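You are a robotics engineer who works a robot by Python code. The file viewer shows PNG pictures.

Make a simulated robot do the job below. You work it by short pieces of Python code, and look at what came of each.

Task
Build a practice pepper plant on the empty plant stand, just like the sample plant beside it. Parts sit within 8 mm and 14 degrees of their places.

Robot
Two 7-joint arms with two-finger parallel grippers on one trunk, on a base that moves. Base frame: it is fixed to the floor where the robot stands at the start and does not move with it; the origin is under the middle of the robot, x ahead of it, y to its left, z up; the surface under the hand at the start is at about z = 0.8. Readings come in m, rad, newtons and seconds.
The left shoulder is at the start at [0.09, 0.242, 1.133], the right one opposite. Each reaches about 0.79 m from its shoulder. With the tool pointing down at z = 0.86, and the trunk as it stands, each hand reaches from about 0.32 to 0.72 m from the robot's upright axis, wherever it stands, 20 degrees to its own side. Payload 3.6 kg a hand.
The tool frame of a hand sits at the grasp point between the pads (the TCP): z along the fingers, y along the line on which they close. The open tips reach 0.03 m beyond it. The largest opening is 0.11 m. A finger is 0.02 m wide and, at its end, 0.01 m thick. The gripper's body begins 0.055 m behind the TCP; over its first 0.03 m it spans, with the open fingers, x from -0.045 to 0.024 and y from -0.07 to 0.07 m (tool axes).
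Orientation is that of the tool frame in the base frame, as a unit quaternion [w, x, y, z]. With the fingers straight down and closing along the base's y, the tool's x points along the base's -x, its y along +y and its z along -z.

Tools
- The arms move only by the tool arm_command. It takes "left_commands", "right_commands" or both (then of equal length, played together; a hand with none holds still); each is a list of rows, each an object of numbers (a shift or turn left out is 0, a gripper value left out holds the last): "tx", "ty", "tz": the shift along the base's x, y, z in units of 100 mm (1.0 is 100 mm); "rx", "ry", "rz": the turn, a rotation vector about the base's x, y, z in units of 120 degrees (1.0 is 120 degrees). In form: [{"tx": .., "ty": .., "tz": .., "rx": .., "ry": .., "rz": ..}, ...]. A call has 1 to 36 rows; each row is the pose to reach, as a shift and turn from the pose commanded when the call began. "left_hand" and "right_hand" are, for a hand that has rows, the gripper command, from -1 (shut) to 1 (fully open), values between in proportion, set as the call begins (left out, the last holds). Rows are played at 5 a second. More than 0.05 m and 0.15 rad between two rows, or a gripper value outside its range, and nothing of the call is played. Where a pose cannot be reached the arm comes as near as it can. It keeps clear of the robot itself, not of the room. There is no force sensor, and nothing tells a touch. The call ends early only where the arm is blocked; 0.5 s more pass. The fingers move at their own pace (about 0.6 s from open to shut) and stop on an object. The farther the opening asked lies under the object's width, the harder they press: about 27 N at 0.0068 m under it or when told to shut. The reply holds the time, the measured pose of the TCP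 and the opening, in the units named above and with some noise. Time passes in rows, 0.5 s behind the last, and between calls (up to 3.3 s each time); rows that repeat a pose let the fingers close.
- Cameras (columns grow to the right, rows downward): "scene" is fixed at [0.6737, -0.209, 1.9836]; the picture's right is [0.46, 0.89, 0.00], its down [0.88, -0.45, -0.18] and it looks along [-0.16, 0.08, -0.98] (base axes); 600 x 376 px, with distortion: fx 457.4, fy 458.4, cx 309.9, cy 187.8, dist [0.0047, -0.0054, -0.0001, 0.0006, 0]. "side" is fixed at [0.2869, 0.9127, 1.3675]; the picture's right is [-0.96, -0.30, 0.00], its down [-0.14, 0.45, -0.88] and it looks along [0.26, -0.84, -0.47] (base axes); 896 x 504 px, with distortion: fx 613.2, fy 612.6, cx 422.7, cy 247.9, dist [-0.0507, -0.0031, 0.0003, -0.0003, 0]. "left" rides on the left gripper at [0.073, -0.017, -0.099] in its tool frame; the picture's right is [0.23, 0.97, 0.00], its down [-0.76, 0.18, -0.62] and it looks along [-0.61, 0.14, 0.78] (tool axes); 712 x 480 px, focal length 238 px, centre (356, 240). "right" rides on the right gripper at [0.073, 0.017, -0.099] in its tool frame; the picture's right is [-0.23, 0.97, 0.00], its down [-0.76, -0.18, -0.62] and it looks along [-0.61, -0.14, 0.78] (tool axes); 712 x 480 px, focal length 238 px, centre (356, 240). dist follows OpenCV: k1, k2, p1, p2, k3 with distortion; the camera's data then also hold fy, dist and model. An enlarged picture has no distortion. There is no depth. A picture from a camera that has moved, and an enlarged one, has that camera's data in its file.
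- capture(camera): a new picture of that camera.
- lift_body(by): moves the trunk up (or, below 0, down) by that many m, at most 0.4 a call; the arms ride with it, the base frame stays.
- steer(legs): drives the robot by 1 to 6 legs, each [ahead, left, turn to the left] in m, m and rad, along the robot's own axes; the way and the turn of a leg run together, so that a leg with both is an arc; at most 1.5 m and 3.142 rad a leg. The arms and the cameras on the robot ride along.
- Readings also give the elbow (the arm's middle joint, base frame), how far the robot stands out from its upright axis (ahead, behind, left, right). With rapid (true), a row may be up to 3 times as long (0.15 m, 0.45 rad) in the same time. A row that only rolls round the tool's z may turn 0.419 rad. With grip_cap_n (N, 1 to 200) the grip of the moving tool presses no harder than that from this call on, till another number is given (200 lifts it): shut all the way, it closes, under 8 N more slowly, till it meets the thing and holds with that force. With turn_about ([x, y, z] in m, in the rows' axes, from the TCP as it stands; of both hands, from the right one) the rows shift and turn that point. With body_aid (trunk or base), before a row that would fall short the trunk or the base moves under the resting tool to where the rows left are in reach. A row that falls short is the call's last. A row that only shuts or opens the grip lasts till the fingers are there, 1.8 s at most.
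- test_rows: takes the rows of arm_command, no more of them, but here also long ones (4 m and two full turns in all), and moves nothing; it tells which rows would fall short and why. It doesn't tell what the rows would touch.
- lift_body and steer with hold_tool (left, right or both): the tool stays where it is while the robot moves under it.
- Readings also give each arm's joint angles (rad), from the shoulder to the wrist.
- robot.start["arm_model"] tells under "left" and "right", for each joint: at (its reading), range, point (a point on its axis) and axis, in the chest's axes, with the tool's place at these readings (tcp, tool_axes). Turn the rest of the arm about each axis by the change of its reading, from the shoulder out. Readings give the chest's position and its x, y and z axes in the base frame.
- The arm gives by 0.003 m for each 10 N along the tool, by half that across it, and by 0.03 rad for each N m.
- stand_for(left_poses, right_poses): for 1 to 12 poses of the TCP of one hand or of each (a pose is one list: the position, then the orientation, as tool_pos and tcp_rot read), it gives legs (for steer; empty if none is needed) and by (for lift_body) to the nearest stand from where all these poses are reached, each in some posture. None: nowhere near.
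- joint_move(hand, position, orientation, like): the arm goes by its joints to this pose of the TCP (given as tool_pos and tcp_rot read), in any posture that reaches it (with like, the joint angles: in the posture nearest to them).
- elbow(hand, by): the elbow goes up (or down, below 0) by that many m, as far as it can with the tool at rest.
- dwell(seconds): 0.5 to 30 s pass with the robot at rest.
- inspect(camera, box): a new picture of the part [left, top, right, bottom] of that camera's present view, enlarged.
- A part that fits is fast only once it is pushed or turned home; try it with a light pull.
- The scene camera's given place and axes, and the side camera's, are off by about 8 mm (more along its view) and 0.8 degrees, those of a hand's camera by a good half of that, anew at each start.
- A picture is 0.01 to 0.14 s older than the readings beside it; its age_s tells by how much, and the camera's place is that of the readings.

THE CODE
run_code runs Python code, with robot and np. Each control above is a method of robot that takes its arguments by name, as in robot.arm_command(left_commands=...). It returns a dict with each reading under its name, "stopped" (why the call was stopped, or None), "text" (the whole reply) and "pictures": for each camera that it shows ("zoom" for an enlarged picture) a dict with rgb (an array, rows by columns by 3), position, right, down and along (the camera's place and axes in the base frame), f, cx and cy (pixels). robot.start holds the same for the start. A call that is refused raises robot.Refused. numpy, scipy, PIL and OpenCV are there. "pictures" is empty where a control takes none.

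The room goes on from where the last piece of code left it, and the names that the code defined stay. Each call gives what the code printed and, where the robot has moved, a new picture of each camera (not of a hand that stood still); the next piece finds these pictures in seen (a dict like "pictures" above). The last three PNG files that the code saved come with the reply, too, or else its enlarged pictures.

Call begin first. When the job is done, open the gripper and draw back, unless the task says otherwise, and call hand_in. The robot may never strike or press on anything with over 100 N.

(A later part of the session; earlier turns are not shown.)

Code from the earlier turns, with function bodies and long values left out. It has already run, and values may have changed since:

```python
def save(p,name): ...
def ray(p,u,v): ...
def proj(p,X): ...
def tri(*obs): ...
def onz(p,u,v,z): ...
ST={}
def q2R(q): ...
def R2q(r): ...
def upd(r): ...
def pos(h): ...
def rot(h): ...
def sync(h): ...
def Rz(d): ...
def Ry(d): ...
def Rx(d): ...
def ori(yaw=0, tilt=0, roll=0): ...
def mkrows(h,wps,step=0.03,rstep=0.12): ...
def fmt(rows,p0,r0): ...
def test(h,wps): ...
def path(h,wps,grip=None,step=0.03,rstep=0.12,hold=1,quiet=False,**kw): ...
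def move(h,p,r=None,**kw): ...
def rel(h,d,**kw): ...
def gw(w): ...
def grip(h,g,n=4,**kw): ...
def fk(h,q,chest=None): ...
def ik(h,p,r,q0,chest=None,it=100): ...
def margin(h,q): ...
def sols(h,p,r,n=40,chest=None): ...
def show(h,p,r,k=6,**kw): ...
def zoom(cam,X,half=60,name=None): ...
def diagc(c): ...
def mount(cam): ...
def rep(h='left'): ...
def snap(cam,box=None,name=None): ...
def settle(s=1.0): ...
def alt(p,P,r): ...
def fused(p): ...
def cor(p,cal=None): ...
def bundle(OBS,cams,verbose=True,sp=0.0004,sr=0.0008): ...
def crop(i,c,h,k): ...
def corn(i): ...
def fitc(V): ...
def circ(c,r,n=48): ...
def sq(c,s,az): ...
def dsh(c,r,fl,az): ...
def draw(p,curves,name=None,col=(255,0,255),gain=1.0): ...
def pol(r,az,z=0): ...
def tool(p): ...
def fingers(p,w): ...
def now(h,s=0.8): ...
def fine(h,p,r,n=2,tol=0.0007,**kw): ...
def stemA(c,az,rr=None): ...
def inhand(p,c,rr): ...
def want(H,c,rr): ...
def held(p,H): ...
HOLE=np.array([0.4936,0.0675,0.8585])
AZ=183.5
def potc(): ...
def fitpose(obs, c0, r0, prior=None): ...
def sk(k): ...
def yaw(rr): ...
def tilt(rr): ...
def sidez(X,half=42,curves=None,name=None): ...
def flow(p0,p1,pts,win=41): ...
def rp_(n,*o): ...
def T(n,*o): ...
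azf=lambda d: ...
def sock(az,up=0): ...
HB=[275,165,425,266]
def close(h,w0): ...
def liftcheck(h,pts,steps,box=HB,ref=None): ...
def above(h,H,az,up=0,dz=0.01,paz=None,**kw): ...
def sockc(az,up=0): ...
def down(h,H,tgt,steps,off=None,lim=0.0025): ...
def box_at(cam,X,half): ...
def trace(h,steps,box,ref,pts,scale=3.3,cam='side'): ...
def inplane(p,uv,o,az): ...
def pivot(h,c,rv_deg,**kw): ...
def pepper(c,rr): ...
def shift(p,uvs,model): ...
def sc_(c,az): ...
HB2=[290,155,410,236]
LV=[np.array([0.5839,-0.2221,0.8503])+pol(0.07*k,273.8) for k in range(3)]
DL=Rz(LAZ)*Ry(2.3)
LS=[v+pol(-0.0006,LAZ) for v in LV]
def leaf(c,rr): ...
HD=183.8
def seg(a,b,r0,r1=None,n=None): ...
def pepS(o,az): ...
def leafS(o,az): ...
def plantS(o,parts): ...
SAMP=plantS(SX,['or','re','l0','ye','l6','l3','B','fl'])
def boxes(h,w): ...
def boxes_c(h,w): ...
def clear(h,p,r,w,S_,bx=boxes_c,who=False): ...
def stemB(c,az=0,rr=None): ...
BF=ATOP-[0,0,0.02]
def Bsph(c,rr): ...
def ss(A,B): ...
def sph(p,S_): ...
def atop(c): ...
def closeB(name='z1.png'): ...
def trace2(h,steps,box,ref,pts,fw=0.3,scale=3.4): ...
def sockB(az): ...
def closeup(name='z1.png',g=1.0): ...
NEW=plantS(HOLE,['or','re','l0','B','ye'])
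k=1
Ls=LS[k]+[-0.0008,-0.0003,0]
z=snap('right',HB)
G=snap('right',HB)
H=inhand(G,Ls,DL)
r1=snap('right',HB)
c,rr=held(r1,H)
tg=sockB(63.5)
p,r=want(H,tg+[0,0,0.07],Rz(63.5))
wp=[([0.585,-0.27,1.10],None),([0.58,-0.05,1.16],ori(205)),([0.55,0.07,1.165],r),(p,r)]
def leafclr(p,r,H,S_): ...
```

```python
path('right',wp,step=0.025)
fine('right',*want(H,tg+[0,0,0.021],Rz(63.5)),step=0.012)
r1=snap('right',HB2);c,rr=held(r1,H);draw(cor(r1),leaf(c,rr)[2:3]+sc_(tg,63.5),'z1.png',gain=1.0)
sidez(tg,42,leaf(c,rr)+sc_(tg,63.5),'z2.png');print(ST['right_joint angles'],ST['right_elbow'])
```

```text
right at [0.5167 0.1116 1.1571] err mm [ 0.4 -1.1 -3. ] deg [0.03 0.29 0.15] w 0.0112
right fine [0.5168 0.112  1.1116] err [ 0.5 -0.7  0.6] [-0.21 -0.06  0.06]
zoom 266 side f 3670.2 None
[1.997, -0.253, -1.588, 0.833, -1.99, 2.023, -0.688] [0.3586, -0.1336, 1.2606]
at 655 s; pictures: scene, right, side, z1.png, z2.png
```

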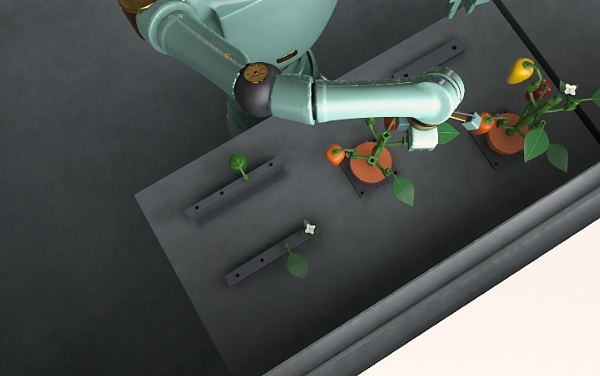

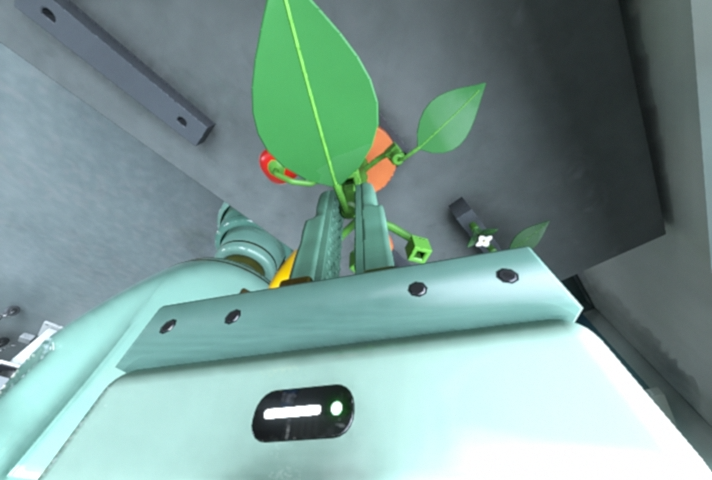

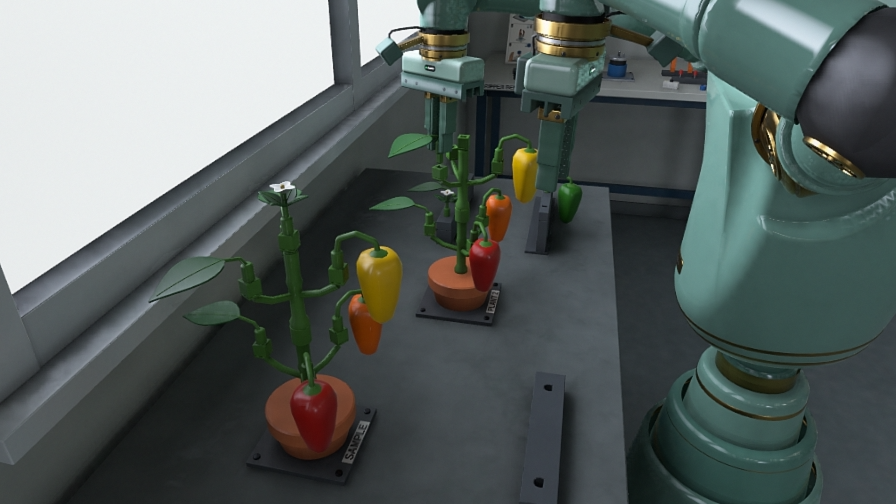

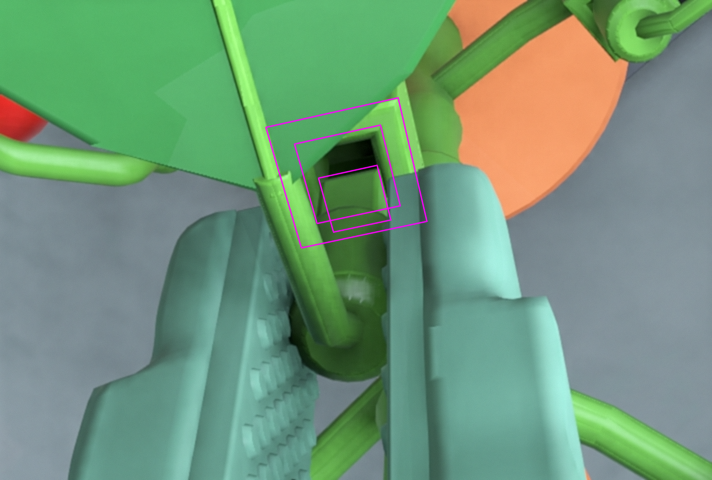

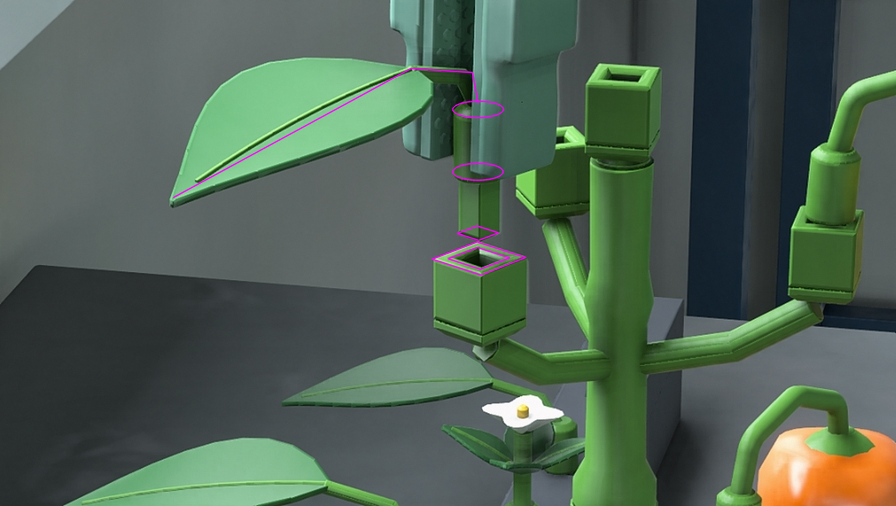

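```python
fine('right',*want(H,tg+[-0.0001,0,0.0175],Rz(63.5)),step=0.004,tol=0.0005)
SB3=box_at('side',tg,42);closeup('z1.png')
s0=snap('side',SB3)
off=down('right',H,tg,[0.003,0.002,0.003,0.004,0.004,0.002,0.002,0.002,0.002,0.002],lim=0.004)
s=snap('side',SB3);draw(cor(s),leaf(sockB(63.5),Rz(63.5))+stemB(BF,AZ),'z2.png')
```

```text
right fine [0.5161 0.1133 1.1072] err [-0.1  0.7 -0.4] [-0.21  0.02  0.12]
part-target mm [-0.2  1.  15.2] give [0.  0.5 1.1] tilt [0.02 0.26] yaw 63.6 0.0112
part-target mm [-0.2  0.1 12. ] give [ 0.  -0.4 -0.1] tilt [0.03 0.22] yaw 63.6 0.0112
part-target mm [0.6 0.1 9.7] give [ 0.8 -0.4  0.6] tilt [0.05 0.26] yaw 63.6 0.0112
part-target mm [0.7 0.8 6.6] give [0.9 0.3 1.5] tilt [0.12 0.21] yaw 63.6 0.0112
part-target mm [0.2 0.5 2.6] give [ 0.4 -0.1  1.5] tilt [0.01 0.15] yaw 63.5 0.0112
part-target mm [1.1 0.6 1. ] give [1.3 0.  1.9] tilt [0.1  0.16] yaw 63.6 0.0112
part-target mm [0.3 0.9 1.2] give [0.4 0.2 4.1] tilt [-0.12 -0.01] yaw 63.6 0.0112
resist
at 668 s; pictures: scene, right, side, z1.png, z2.png
```

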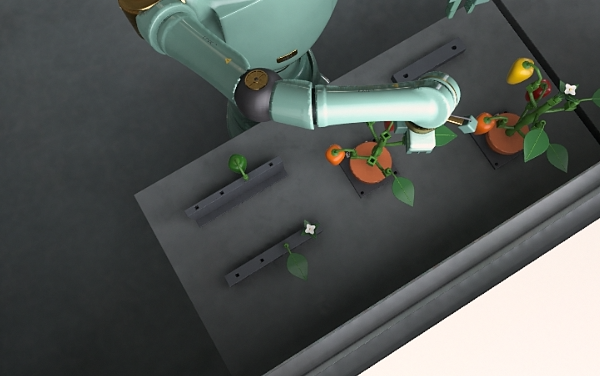

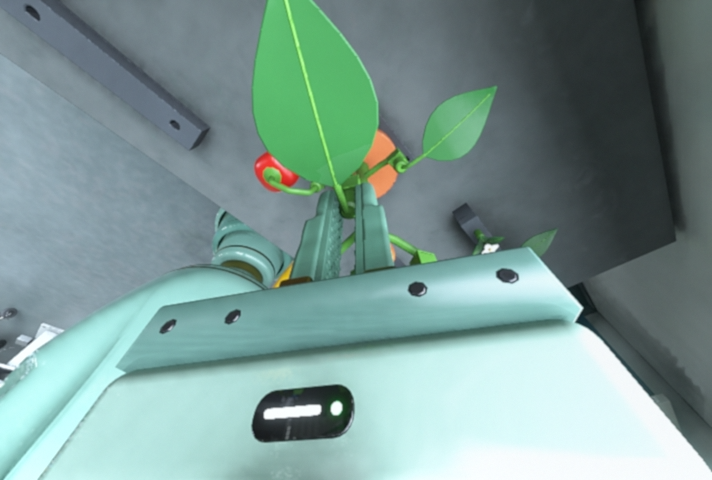

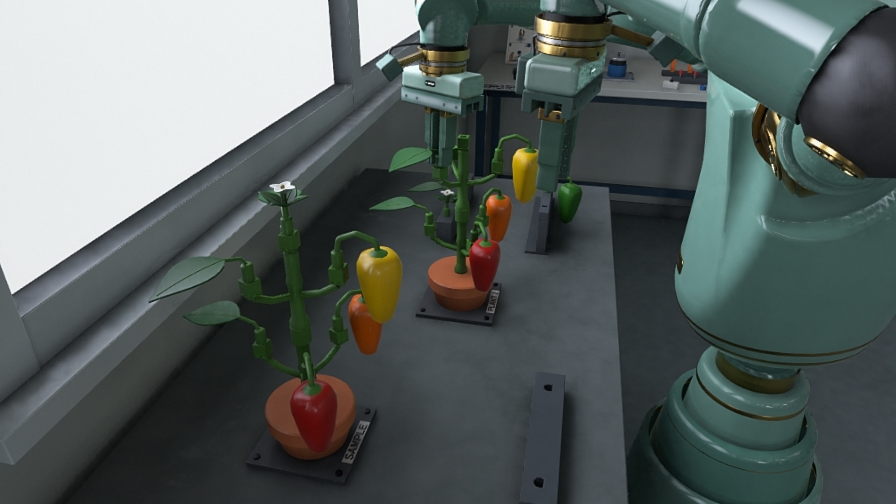

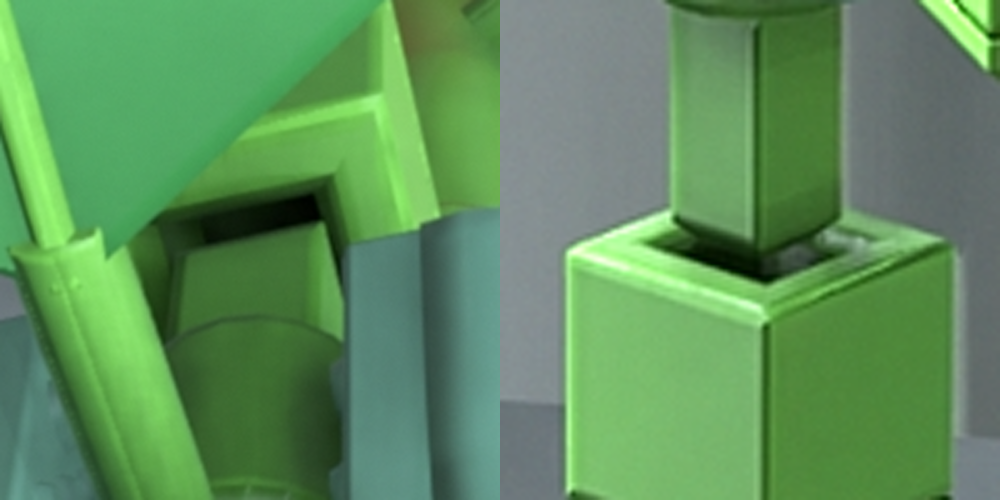

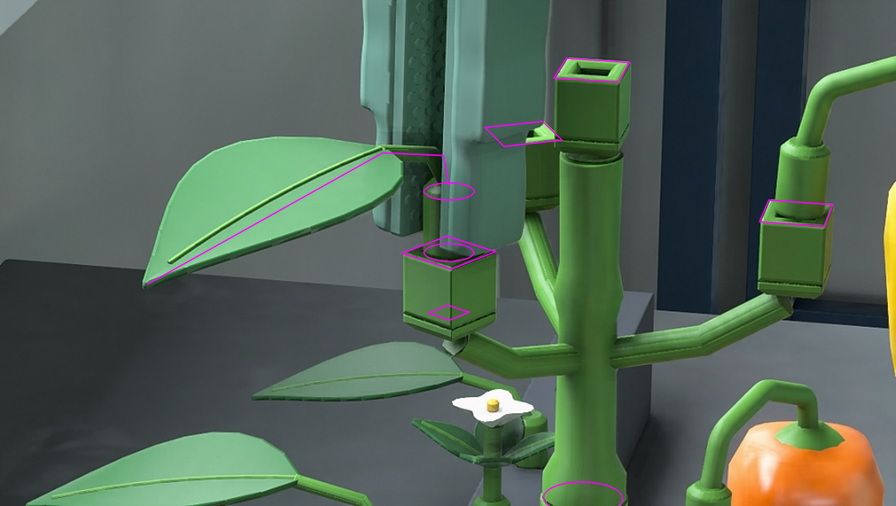

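```python
down('right',H,tg,[0.002,-0.0035],off,lim=0.009)
grip('right',gw(0.03));rel('right',[0,0,0.015],step=0.005);rel('right',[0,0,0.06]);settle()
s=snap('side',SB3);draw(cor(s),leaf(sockB(63.5),Rz(63.5))+stemB(BF,AZ),'z1.png')
NEW=plantS(HOLE,['or','re','l0','B','ye','l6']);k=0
wp=[([0.55,0.03,1.17],ori(225)),([0.57,-0.15,1.12],ori(HD)),(LV[k]+[0,0,0.12],ori(HD))]
print([round(float(clear('right',a,b,0.032,NEW)),3) for a,b in mkrows('right',wp)])
path('right',wp,grip=gw(0.032))
Ls=LS[k]+[-0.0004,-0.0002,0]
fine('right',Ls+[0.0005,0,0.06],ori(HD),step=0.015,n=1)
fine('right',Ls+[0.0005,0,0.0335],ori(HD),step=0.008)
z=snap('right',HB);draw(cor(z),leaf(Ls,DL),'z2.png',gain=1.4)
```

```text
part-target mm [0.6 1.2 1. ] give [0.6 0.6 5.9] tilt [-0.29 -0.05] yaw 63.7 0.0112
part-target mm [0.9 1.1 1.3] give [1.  0.5 2.7] tilt [-0.12  0.06] yaw 63.7 0.0112
right at [0.5162 0.1118 1.0907] err mm [ 0.  -1.1  1.2] deg [-0.2   0.35  0.32] w 0.0301
right at [0.5176 0.1131 1.1049] err mm [1.4 0.2 0.4] deg [-0.24  0.19  0.32] w 0.0301
right at [0.5155 0.1128 1.164 ] err mm [-0.7 -0.1 -0.5] deg [-0.2   0.35  0.32] w 0.0301
[0.046, 0.045, 0.057, 0.066, 0.072, 0.077, 0.089, 0.105, 0.125, 0.146, 0.145, 0.14, 0.14, 0.146, 0.155, 0.155]
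right at [ 0.5859 -0.2233  0.9696] err mm [ 2.  -1.2 -0.7] deg [0.23 0.01 0.33] w 0.0318
right fine [ 0.5843 -0.221   0.9103] err [0.9 1.4 0. ] [-0.14  0.27 -0.15]
right fine [ 0.5836 -0.2222  0.8845] err [0.2 0.1 0.7] [ 0.09 -0.29 -0.18]
at 686 s; pictures: scene, right, side, z1.png, z2.png
```

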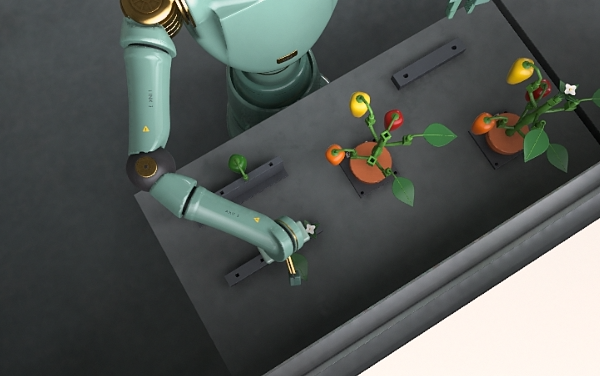

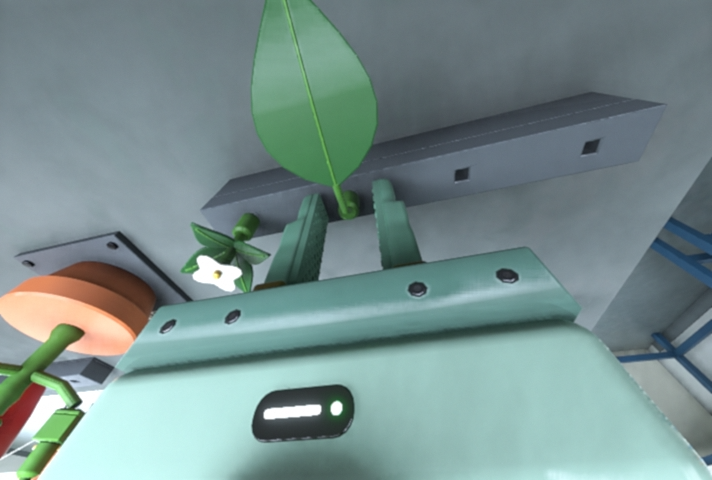

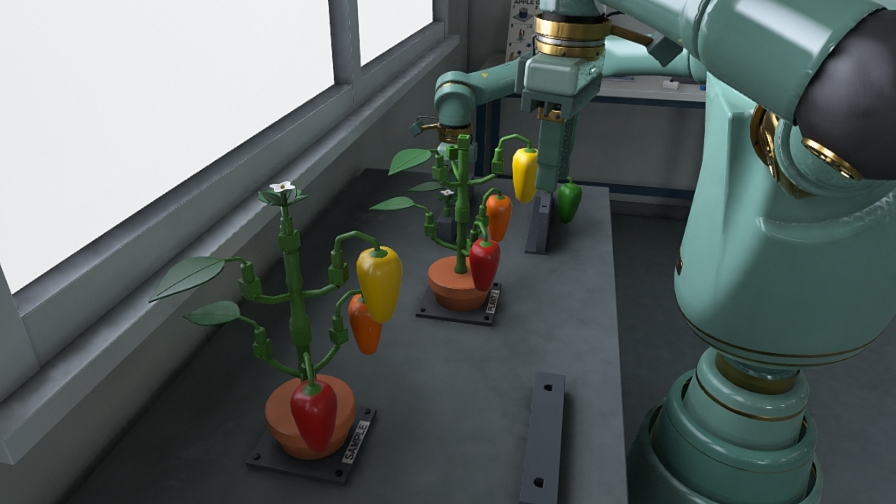

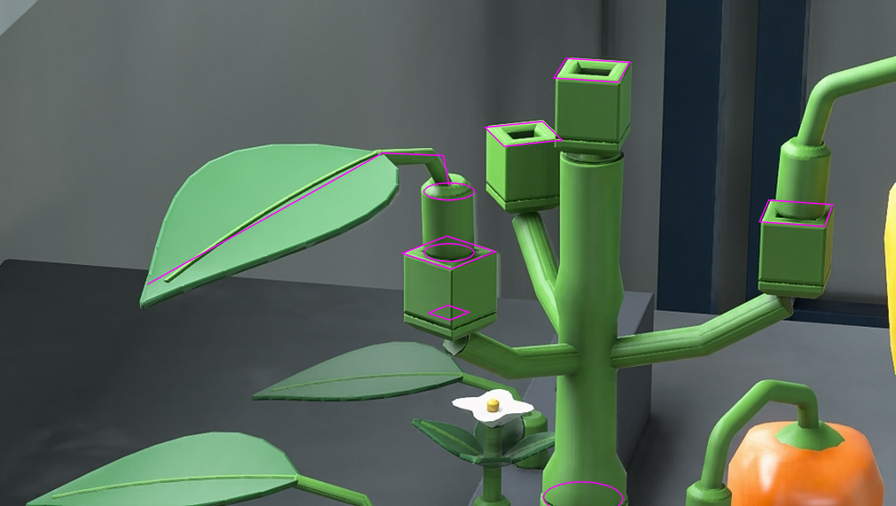

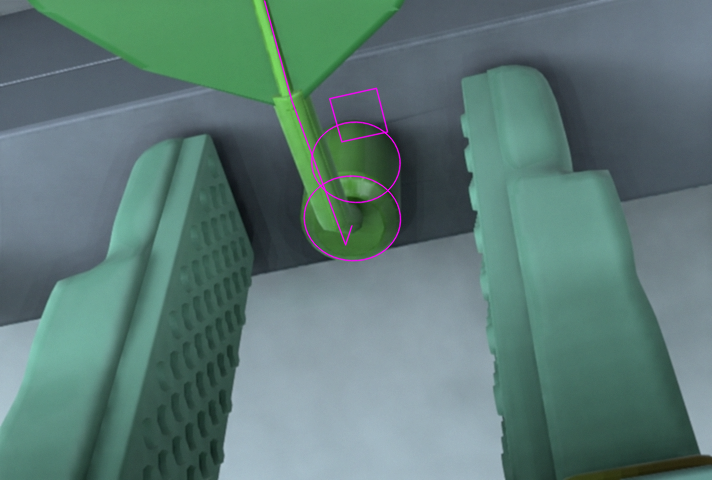

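```python
close('right',0.018)
G=snap('right',HB);H=inhand(G,Ls,DL);print(H[0]);H[0][1]=-0.0002
r1=liftcheck('right',[(290,95)],[0.004,0.006,0.012],ref=G)
rel('right',[0,0,0.06]);settle(0.5);r1=snap('right',HB);c,rr=held(r1,H);draw(cor(r1),leaf(c,rr),'z1.png',gain=1.2)
tg=sockB(303.5);p,r=want(H,tg+[0,0,0.055],Rz(303.5))
wp=[([0.57,-0.20,1.10],ori(170)),([0.55,-0.08,1.145],r),(p,r)]
print([(round(float(clear('right',a,b,0.012,np.r_[NEW,SAMP])),3),leafclr(a,b,H,np.r_[NEW,SAMP])) for a,b in mkrows('right',wp,0.04,0.2)])
t=test('right',wp+[want(H,tg-[0,0,0.006],Rz(303.5))])
if 'every row' in t['text']:
    path('right',wp,step=0.025)
    fine('right',*want(H,tg+[0,0,0.021],Rz(303.5)),step=0.012)
    r1=snap('right',HB2);c,rr=held(r1,H);draw(cor(r1),leaf(c,rr)[2:3]+sc_(tg,303.5),'z2.png',gain=1.0)
    sidez(tg,42,leaf(c,rr)+sc_(tg,303.5),'z3.png')
```

```text
right at [ 0.583  -0.2226  0.884 ] err mm [ 0.6 -0.1 -0.3] deg [-0.08  0.2   0.15] w 0.0116
right at [ 0.5829 -0.2225  0.8838] err mm [ 0.5  0.  -0.5] deg [-0.3   0.19  0.15] w 0.0109
[-0.0007 -0.0002  0.0331]
cmd z 0.8883 lag mm [-1.1 -1.7  2. ] flow [-0.1  0.2] 0.0109
cmd z 0.8943 lag mm [-1.  -0.7  1.1] flow [-0.2  0.2] 0.0109
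cmd z 0.9063 lag mm [ 0.2 -0.2  0.3] flow [-0.2  0.1] 0.0109
right at [ 0.5828 -0.2226  0.9663] err mm [ 0.4 -0.1  0. ] deg [-0.19  0.2   0.15] w 0.0109
[(0.159, 0.2), (0.156, 0.198), (0.16, 0.201), (0.171, 0.205), (0.155, 0.182), (0.146, 0.159), (0.135, 0.137), (0.118, 0.117), (0.104, 0.098), (0.077, 0.067), (0.059, 0.042), (0.04, 0.031)]
every row is in reach
right at [0.522  0.0245 1.144 ] err mm [ 0.4 -0.  -0.2] deg [ 0.28 -0.03  0.21] w 0.0109
right fine [0.5219 0.0245 1.1105] err [ 0.3 -0.   0.2] [ 0.2   0.05 -0.23]
zoom 280 side f 3662.4 None
at 705 s; pictures: scene, right, side, z1.png, z2.png, z3.png
```

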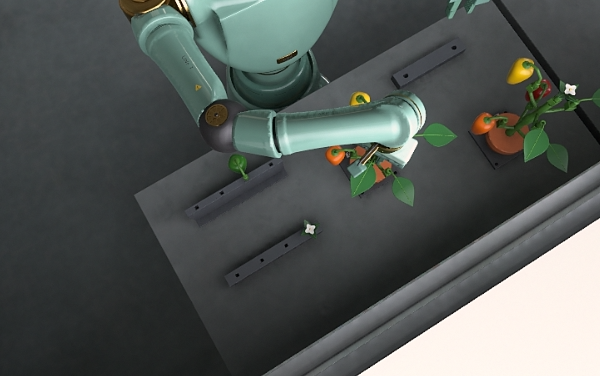

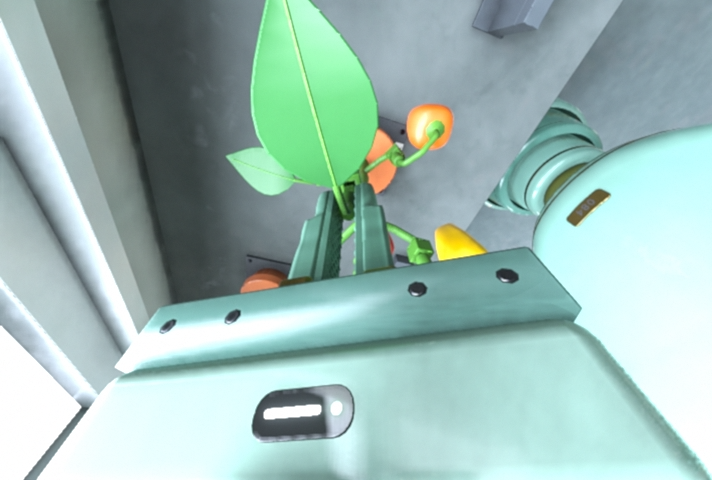

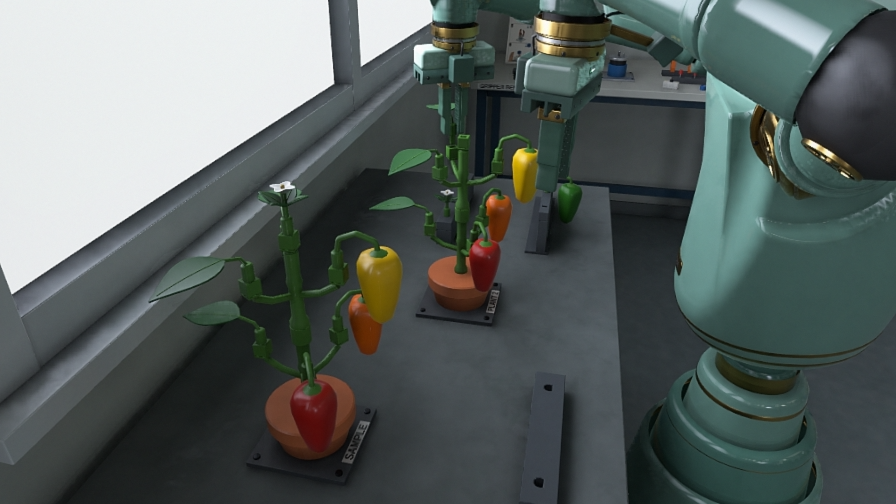

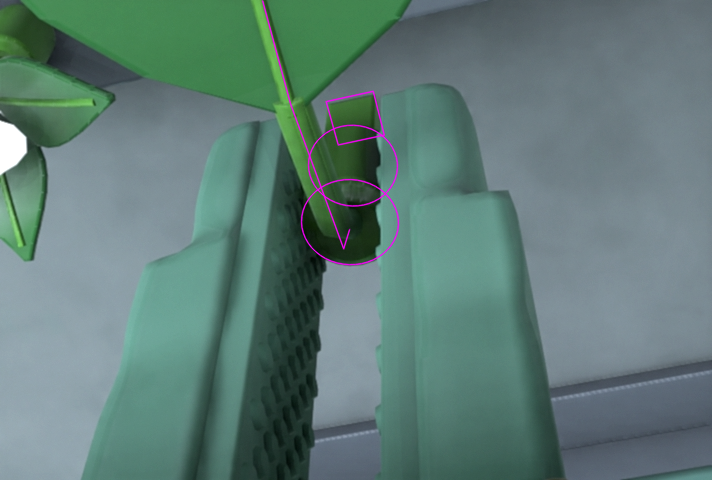

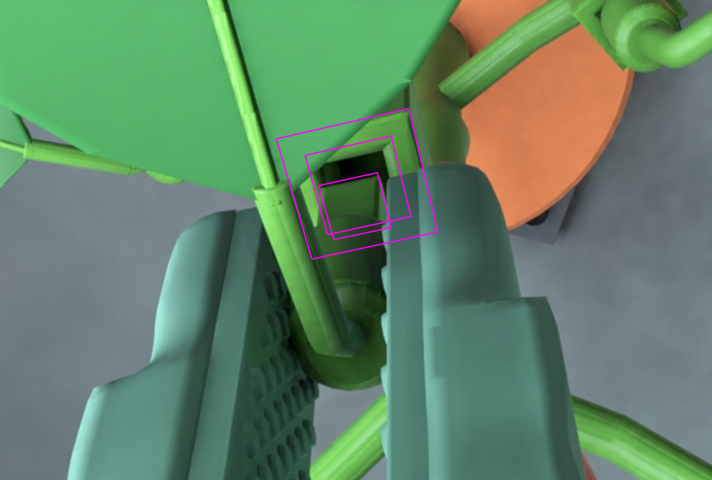

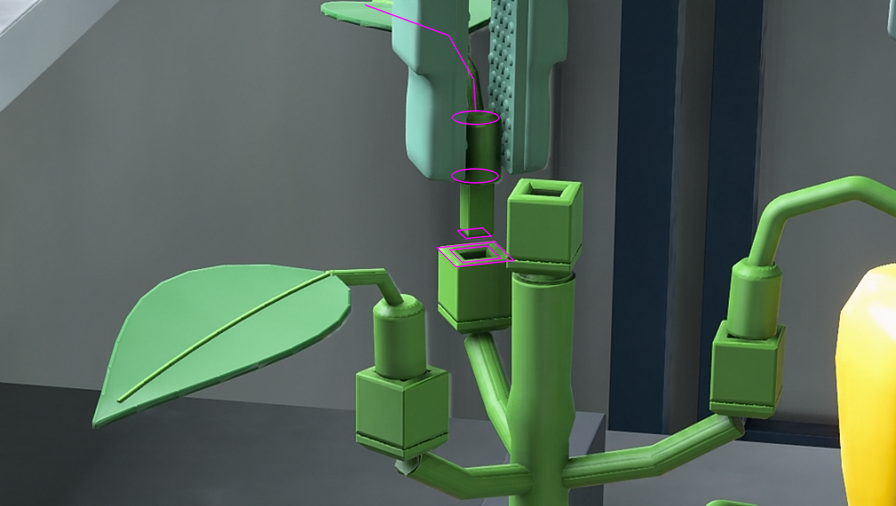

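```python
SB3=box_at('side',tg,42)
off=down('right',H,tg,[0.0035],lim=0.004);closeup('z1.png')
off=down('right',H,tg,[0.003,0.002,0.003,0.004,0.004,0.002,0.002,0.002,0.002,0.002],off,lim=0.004)
s=snap('side',SB3);draw(cor(s),leaf(sockB(303.5),Rz(303.5))+stemB(BF,AZ),'z2.png')
```

```text
part-target mm [-0.3 -0.2 17.2] give [-0.6 -0.2 -0.6] tilt [ 0.05 -0.19] yaw 303.2 0.0109
part-target mm [ 0.4 -0.7 15.7] give [ 0.1 -0.8  0.9] tilt [ 0.04 -0.17] yaw 303.3 0.0109
part-target mm [ 0.1 -0.5 12.5] give [-0.1 -0.5 -0.3] tilt [ 0.04 -0.14] yaw 303.3 0.0109
part-target mm [ 0.2 -0.6  8.9] give [-0.1 -0.6 -0.9] tilt [ 0.07 -0.16] yaw 303.3 0.0109
part-target mm [ 0.7 -0.7  6. ] give [ 0.5 -0.7  0.2] tilt [ 0.12 -0.13] yaw 303.3 0.0109
part-target mm [ 0.4 -0.2  2. ] give [ 0.2 -0.3  0.3] tilt [ 0.12 -0.22] yaw 303.2 0.0109
part-target mm [ 0.6 -0.7  1.8] give [ 0.2 -0.8  2.1] tilt [-0.07 -0.22] yaw 303.2 0.0109
part-target mm [ 0.4 -0.5  1.9] give [-0.1 -0.4  4.2] tilt [-0.26 -0.05] yaw 303.1 0.0109
resist
at 715 s; pictures: scene, right, side, z1.png, z2.png
```

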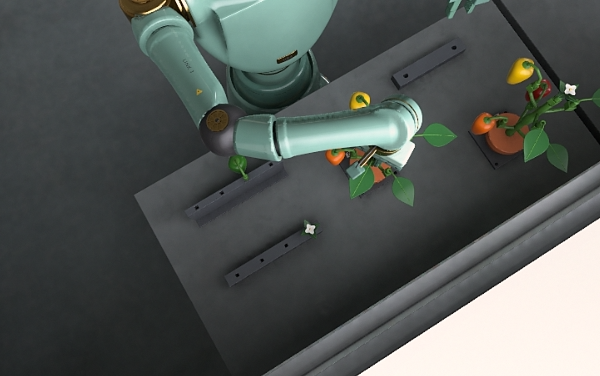

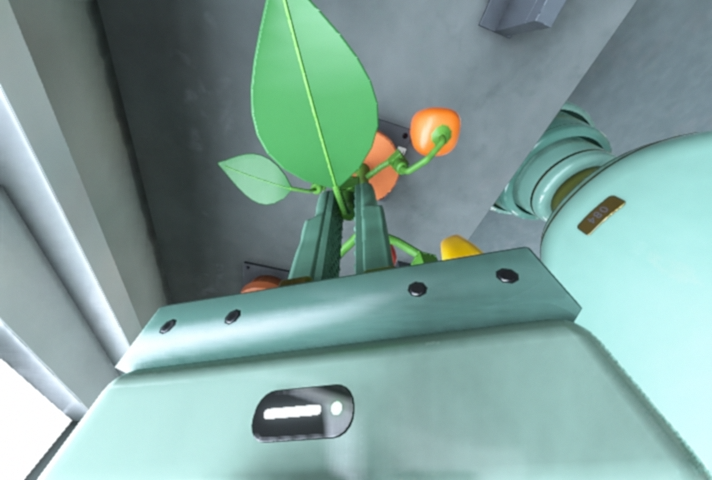

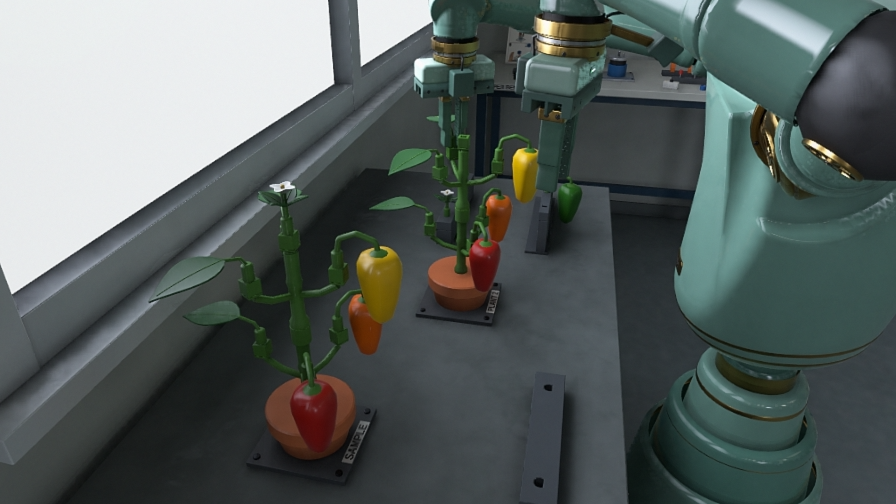

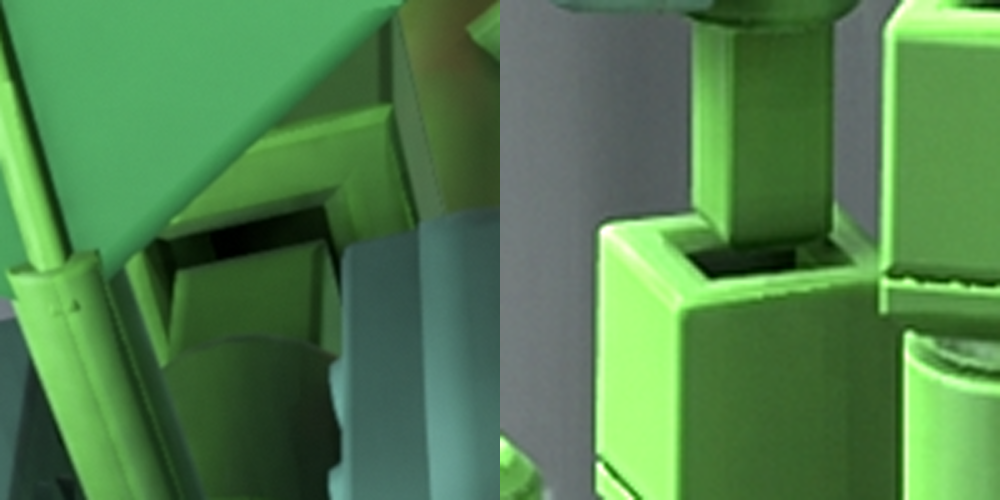

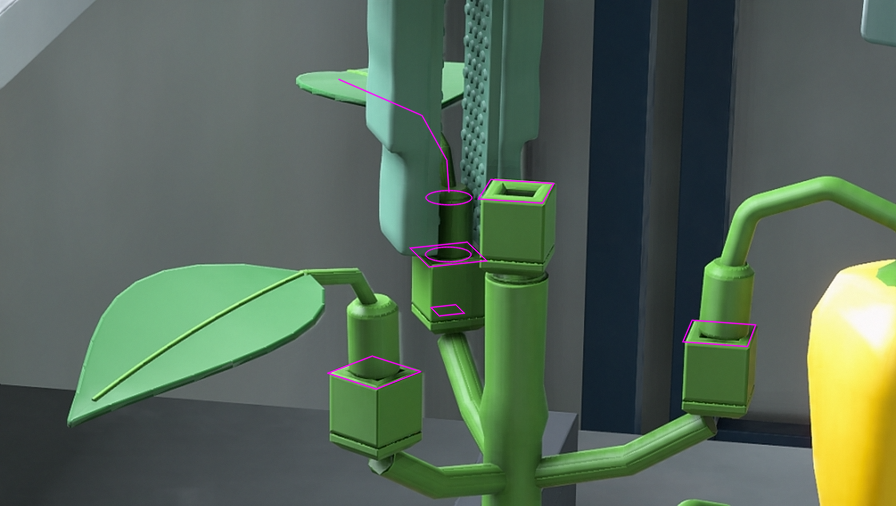

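```python
down('right',H,tg,[0.002,-0.0045],off,lim=0.009)
grip('right',gw(0.03));rel('right',[0,0,0.015],step=0.005);rel('right',[0,0,0.055]);settle()
s=snap('side',SB3);draw(cor(s),leaf(sockB(303.5),Rz(303.5))+stemB(BF,AZ),'z1.png')
NEW=plantS(HOLE,['or','re','l0','B','ye','l6','l3'])
path('right',[([0.53,-0.10,1.165],ori(140)),([0.52,-0.22,1.12],ori(170))])
F0=np.array([0.5785,-0.1529,0.850]);TOP=BF+[0,0,0.1354]
def fpose(c,hd,tl,roll,zc=0.0147,tip=0.008):
    r=ori(hd,tl,roll);return c+[0,0,zc]-r.apply([0,0,0.03-tip]),r
print(ST['right_joint angles'])
for roll in(0,180):
    for nm,c in(('pick',F0),('place',TOP),('high',TOP+[0,0,0.04])):
        p,r=fpose(c,48.8,63,roll);print(nm,roll,p,'clear',clear('right',p,r,0.024,NEW[(np.hypot(*(NEW[:,:2]-TOP[:2]).T)>0.005)],who=True));show('right',p,r,k=5,n=30)
```

```text
part-target mm [-0.3  0.5  1.4] give [-0.8  0.6  5.6] tilt [-0.31  0.04] yaw 303.1 0.0109
part-target mm [ 0.2 -1.5  1.5] give [-0.3 -1.4  1.2] tilt [-0.2   0.12] yaw 303.1 0.0109
right at [0.5218 0.0234 1.0895] err mm [ 0.2 -0.6  0.3] deg [ 0.27 -0.11 -0.03] w 0.0301
right at [0.5207 0.0235 1.1038] err mm [-0.9 -0.5 -0.4] deg [ 0.27 -0.11 -0.03] w 0.0301
right at [0.5218 0.0247 1.1574] err mm [ 0.2  0.7 -1.8] deg [ 0.27 -0.11  0.13] w 0.0301
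right at [ 0.5198 -0.2189  1.1206] err mm [-0.2  1.1  0.6] deg [0.24 0.09 0.24] w 0.0301
[2.019, 0.707, -1.583, 1.576, -2.098, 2.171, 0.302]
pick 0 [ 0.5656 -0.1676  0.8747] clear (np.float64(0.1061), 11, array([ 0.45 , -0.02 ,  0.942]))
0.82 [ 1.22  0.93 -1.61  1.7   1.27 -0.1  -0.02] elbow [ 0.259 -0.474  1.079]
0.82 [ 0.43  0.47 -0.31  1.7   1.42 -1.01 -0.4 ] elbow [ 0.18  -0.377  0.918]
0.82 [ 1.33  0.92 -1.75  1.69  0.6  -0.03  0.67] elbow [ 0.268 -0.473  1.094]
0.81 [ 1.33  0.92 -1.75  1.69  0.52 -0.03  0.75] elbow [ 0.269 -0.473  1.094]
0.79 [ 1.35  0.92 -1.77  1.69  0.21 -0.03  1.07] elbow [ 0.27  -0.472  1.097]
place 0 [0.4805 0.0525 1.1139] clear (np.float64(0.0164), 4, array([0.439, 0.064, 1.09 ]))
0.03 [ 0.67 -0.37 -0.39  2.14  0.97 -2.11  0.51] elbow [ 0.24  -0.118  0.945]
0.02 [ 2.26  0.39 -2.05  2.14 -2.84  0.73 -1.61] elbow [ 0.339 -0.336  1.321]
0.02 [ 0.67 -0.38 -0.39  2.14  0.96 -2.12  0.5 ] elbow [ 0.239 -0.116  0.945]
0.02 [ 2.26  0.39 -2.05  2.14 -2.84  0.73 -1.61] elbow [ 0.339 -0.336  1.321]
0.02 [ 2.67  0.05 -2.48  2.14  2.84  0.6  -0.53] elbow [ 0.277 -0.24   1.42 ]
high 0 [0.4805 0.0525 1.1539] clear (np.float64(0.0511), 4, array([0.439, 0.064, 1.09 ]))
0.39 [ 1.94  0.49 -1.59  2.13  1.09 -1.01  1.44] elbow [ 0.357 -0.364  1.242]
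0.39 [ 1.57  0.43 -1.21  2.13  1.18 -1.33  1.25] elbow [ 0.368 -0.349  1.146]
0.29 [ 2.6   0.25 -2.28  2.13  0.46 -0.5   2.29] elbow [ 0.286 -0.298  1.405]
0.28 [ 2.61  0.25 -2.29  2.13  0.44 -0.5   2.32] elbow [ 0.285 -0.296  1.406]
0.12 [ 1.52  0.41 -1.15  2.13 -2.74  1.38 -2.7 ] elbow [ 0.367 -0.343  1.132]
pick 180 [ 0.5656 -0.1676  0.8747] clear (np.float64(0.1125), 6, array([ 0.45 , -0.02 ,  0.942]))
0.6 [ 1.31  0.92 -1.72  1.69 -2.26  0.04  0.34] elbow [ 0.267 -0.473  1.091]
0.56 [ 1.51  0.89 -2.    1.7  -1.26 -0.13 -0.46] elbow [ 0.285 -0.467  1.122]
0.43 [ 1.39  0.91 -1.83  1.7   2.43  0.04  1.98] elbow [ 0.274 -0.471  1.103]
0.42 [ 1.32  0.92 -1.74  1.69  0.71 -0.04 -2.58] elbow [ 0.268 -0.473  1.093]
0.37 [ 1.38  0.91 -1.82  1.69  2.5   0.03  1.91] elbow [ 0.273 -0.472  1.102]
place 180 [0.4805 0.0525 1.1139] clear (np.float64(0.0164), 1, array([0.439, 0.064, 1.09 ]))
0.37 [ 1.5   0.46 -1.28  2.14  1.04 -1.26 -1.89] elbow [ 0.362 -0.354  1.125]
0.37 [ 1.05  0.2  -0.81  2.14  1.1  -1.68 -2.18] elbow [ 0.33  -0.283  1.003]
0.37 [ 1.79  0.49 -1.57  2.14  0.96 -1.05 -1.7 ] elbow [ 0.363 -0.364  1.201]
0.3 [ 0.81 -0.1  -0.55  2.14  1.06 -1.96 -2.41] elbow [ 0.283 -0.195  0.951]
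0.25 [ 0.78 -0.15 -0.52  2.14  1.05 -1.99 -2.45] elbow [ 0.276 -0.182  0.948]
high 180 [0.4805 0.0525 1.1539] clear (np.float64(0.0506), 11, array([0.399, 0.062, 1.089]))
0.39 [ 2.02  0.49 -1.67  2.13  1.06 -0.95 -1.66] elbow [ 0.352 -0.363  1.261]
0.39 [ 2.41  0.38 -2.08  2.13  0.78 -0.63 -1.26] elbow [ 0.316 -0.333  1.359]
0.39 [ 1.64  0.46 -1.28  2.13  1.17 -1.26 -1.86] elbow [ 0.367 -0.355  1.166]
0.39 [ 1.31  0.3  -0.93  2.13  1.21 -1.6  -2.02] elbow [ 0.361 -0.311  1.073]
0.27 [ 2.17  0.47 -1.82  2.13 -2.59  0.83  1.17] elbow [ 0.341 -0.357  1.299]
at 724 s; pictures: scene, right, side, z1.png
```

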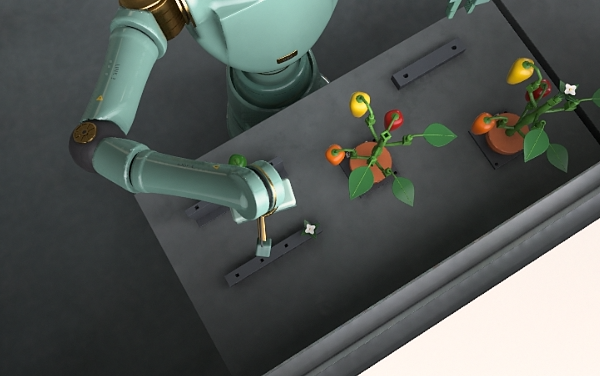

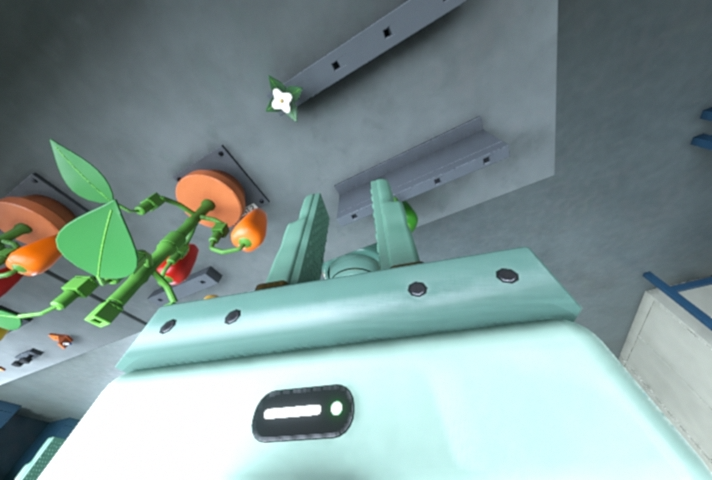

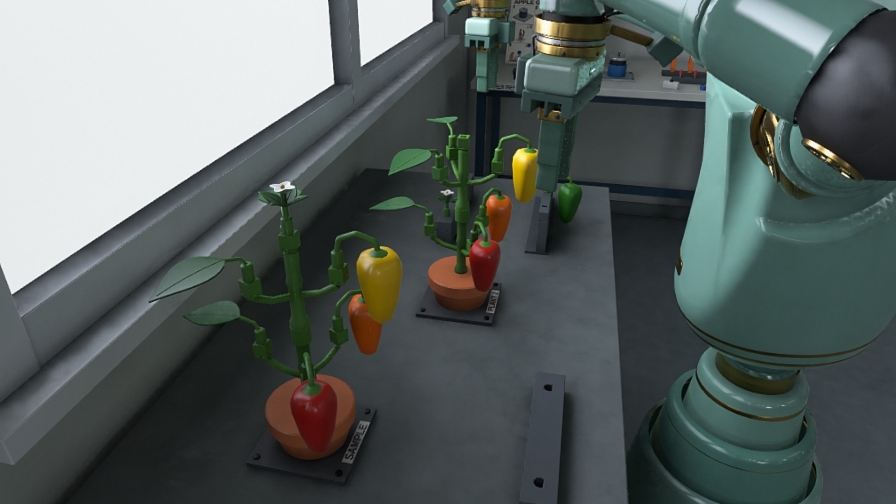

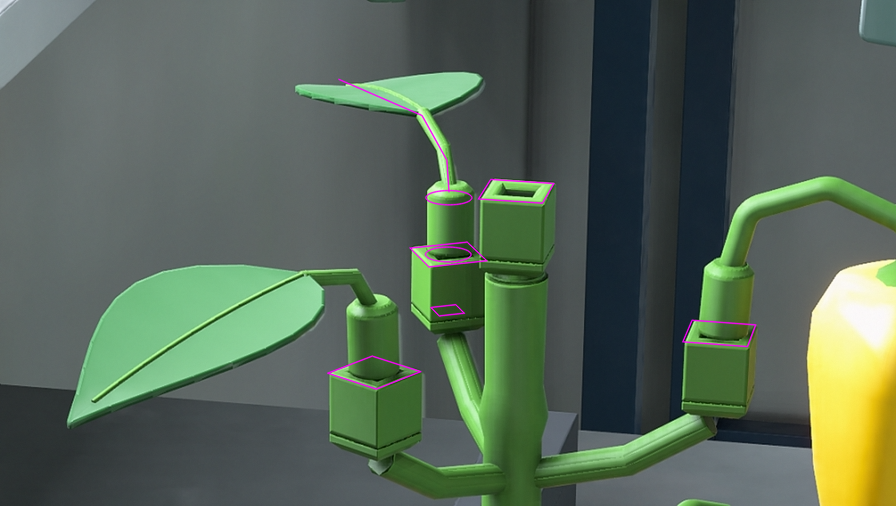

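```python
for roll in(0,180):
    pF,rF=fpose(F0,48.8,63,roll);pT,rT=fpose(TOP,48.5,63,roll)
    mid=ori(100,10) if roll==0 else ori(228.8,-20)
    wp=[([0.54,-0.24,1.08],mid),([0.54,-0.21,1.02],rF),(pF-rF.apply([0,0,0.06]),rF),(pF,rF),(pF+[0,0,0.05],rF),([0.50,-0.20,1.05],rF),([0.48,-0.15,1.16],rT),(pT+[0,0,0.045],rT),(pT-[0,0,0.005],rT)]
    print(roll,len(mkrows('right',wp,0.05,0.2)));test('right',wp)
```

```text
0 32
right hand would fall short: row 30, 31, 32 (row 30: joint 5, 7 at its end (1 is at the shoulder); short by 0.022 m and 0.017 rad; another posture of the arm reaches the last pose; with body_aid the robot looks for a place from which the rows are in reach)
180 28
every row is in reach
at 724 s; pictures: scene, side
```

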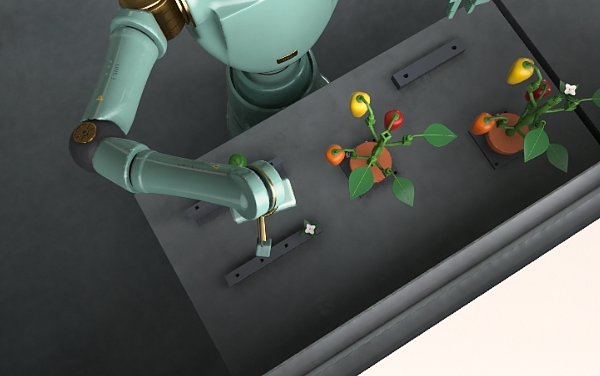

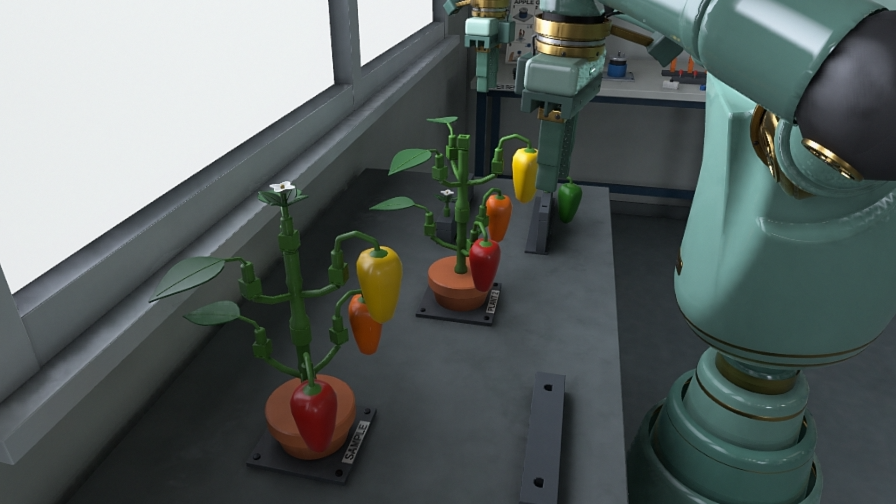

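```python
TL=67
pF,rF=fpose(F0,48.8,TL,180,zc=0.0153);pT,rT=fpose(TOP,48.5,TL,180,zc=0.0153)
appr=pol(-1,48.8,0.2)
wpF=[([0.54,-0.24,1.08],ori(228.8,-20)),([0.54,-0.21,1.02],rF),(pF+appr*0.055+[0,0,0.02],rF)]
carF=[(pF+[0,0,0.05],rF),([0.50,-0.20,1.05],rF),([0.48,-0.15,1.16],rT),(pT+[0,0,0.045],rT)]
t=test('right',wpF+[(pF,rF)]+carF+[(pT-[0,0,0.005],rT)])
RACK=np.array(seg([0.4035,-0.40,0.878],[0.386,-0.14,0.878],0.014)+pepS(np.array([0.3916,-0.235,0.889]),183.8))
print([round(float(clear('right',a,b,0.024,np.r_[NEW,RACK])),3) for a,b in mkrows('right',wpF+[(pF,rF)]+carF,0.04,0.2)])
def armclr(h,S_):
    P,T,pts,_=fk(h,ST[h+'_joint angles']);A=np.array(seg(pts[3],pts[5],0.055)+seg(pts[1],pts[3],0.06));return round(float(ss(A,S_)),3)
if 'every row' in t['text']:
    path('right',wpF[:2],grip=gw(0.024),rstep=0.1);print(ST['right_elbow'],ST['right_joint angles'],armclr('right',RACK))
    move('right',wpF[2][0]+[0,0,0.04],rF,step=0.015);print(ST['right_elbow'],ST['right_joint angles'],armclr('right',RACK))
```

```text
every row is in reach
[0.131, 0.132, 0.136, 0.142, 0.149, 0.153, 0.145, 0.139, 0.131, 0.11, 0.091, 0.056, 0.027, 0.014, 0.016, 0.015, 0.037, 0.044, 0.053, 0.063, 0.084, 0.107, 0.108, 0.102, 0.103, 0.107, 0.086, 0.066, 0.052, 0.048, 0.046, 0.043]
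right at [ 0.5403 -0.2091  1.0197] err mm [ 0.3  0.9 -0.3] deg [-0.34  0.06  0.04] w 0.0241
[0.2001, -0.5205, 1.116] [1.187, 1.194, -1.211, 2.002, -1.723, 0.419, -0.314] 0.146
right at [ 0.5299 -0.2081  0.9436] err mm [ 1.   1.4 -1.3] deg [-0.4   0.03  0.12] w 0.0241
[0.1962, -0.5155, 1.0918] [1.023, 1.157, -1.253, 1.939, -1.676, 0.244, -0.419] 0.074
at 731 s; pictures: scene, right, side
```

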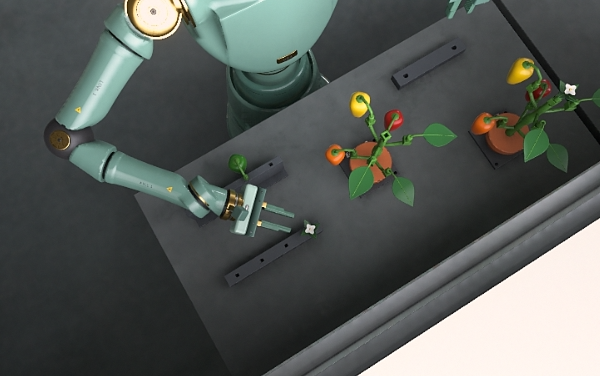

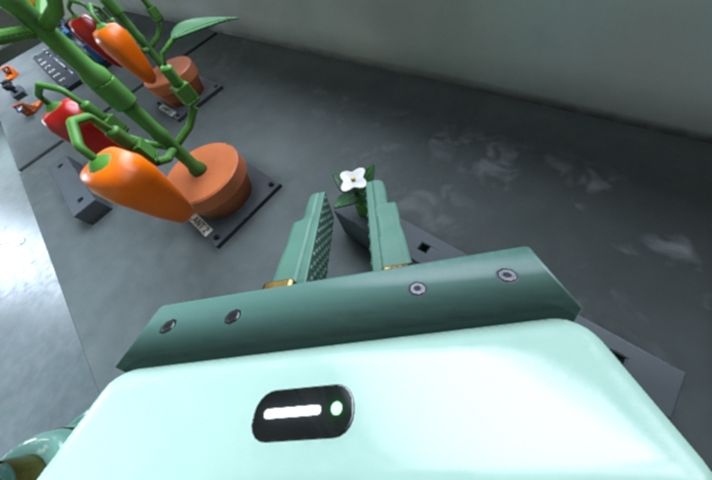

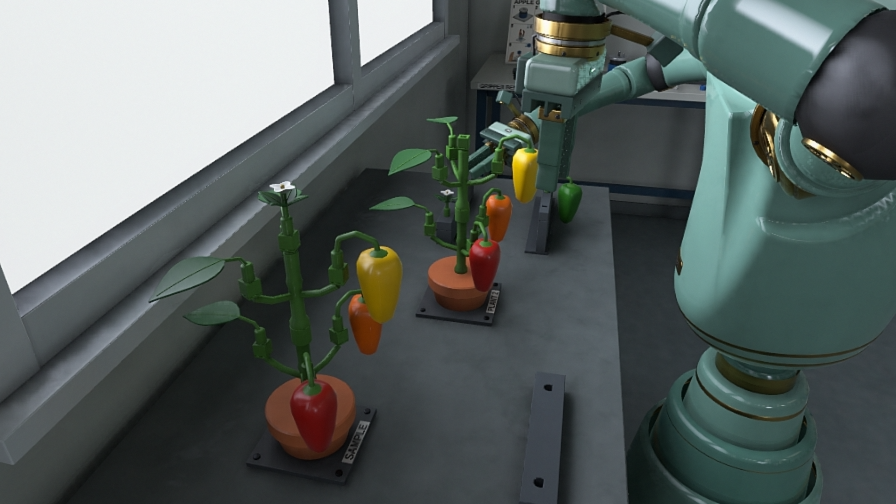

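```python
import inspect as _i
print(pF, pT, appr, wpF, F0, TOP)
print(now('right'))
print(HB,HB2,SB3)
```

```text
[ 0.5652 -0.1681  0.8739] [0.48   0.052  1.1131] [-0.6587 -0.7524  0.2   ] [([0.54, -0.24, 1.08], Rotation.from_matrix(array([[ 0.619 ,  0.7524,  0.2253],
                            [ 0.707 , -0.6587,  0.2573],
                            [ 0.342 ,  0.    , -0.9397]]))), ([0.54, -0.21, 1.02], Rotation.from_matrix(array([[ 0.2574,  0.7524,  0.6063],
                            [ 0.294 , -0.6587,  0.6926],
                            [ 0.9205,  0.    , -0.3907]]))), (array([ 0.5289, -0.2095,  0.9049]), Rotation.from_matrix(array([[ 0.2574,  0.7524,  0.6063],
                            [ 0.294 , -0.6587,  0.6926],
                            [ 0.9205,  0.    , -0.3907]])))] [ 0.5785 -0.1529  0.85  ] [0.4934 0.0672 1.0892]
(array([ 0.5301, -0.2081,  0.9444]), Rotation.from_matrix(array([[ 0.2576,  0.7527,  0.6058],
                            [ 0.2997, -0.6583,  0.6905],
                            [ 0.9186,  0.0037, -0.3952]])))
[275, 165, 425, 266] [290, 155, 410, 236] [np.float64(377.4038166925884), np.float64(105.00358952453206), np.float64(526.7371500259218), np.float64(189.00358952453206)]
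at 732 s; pictures: scene, side
```

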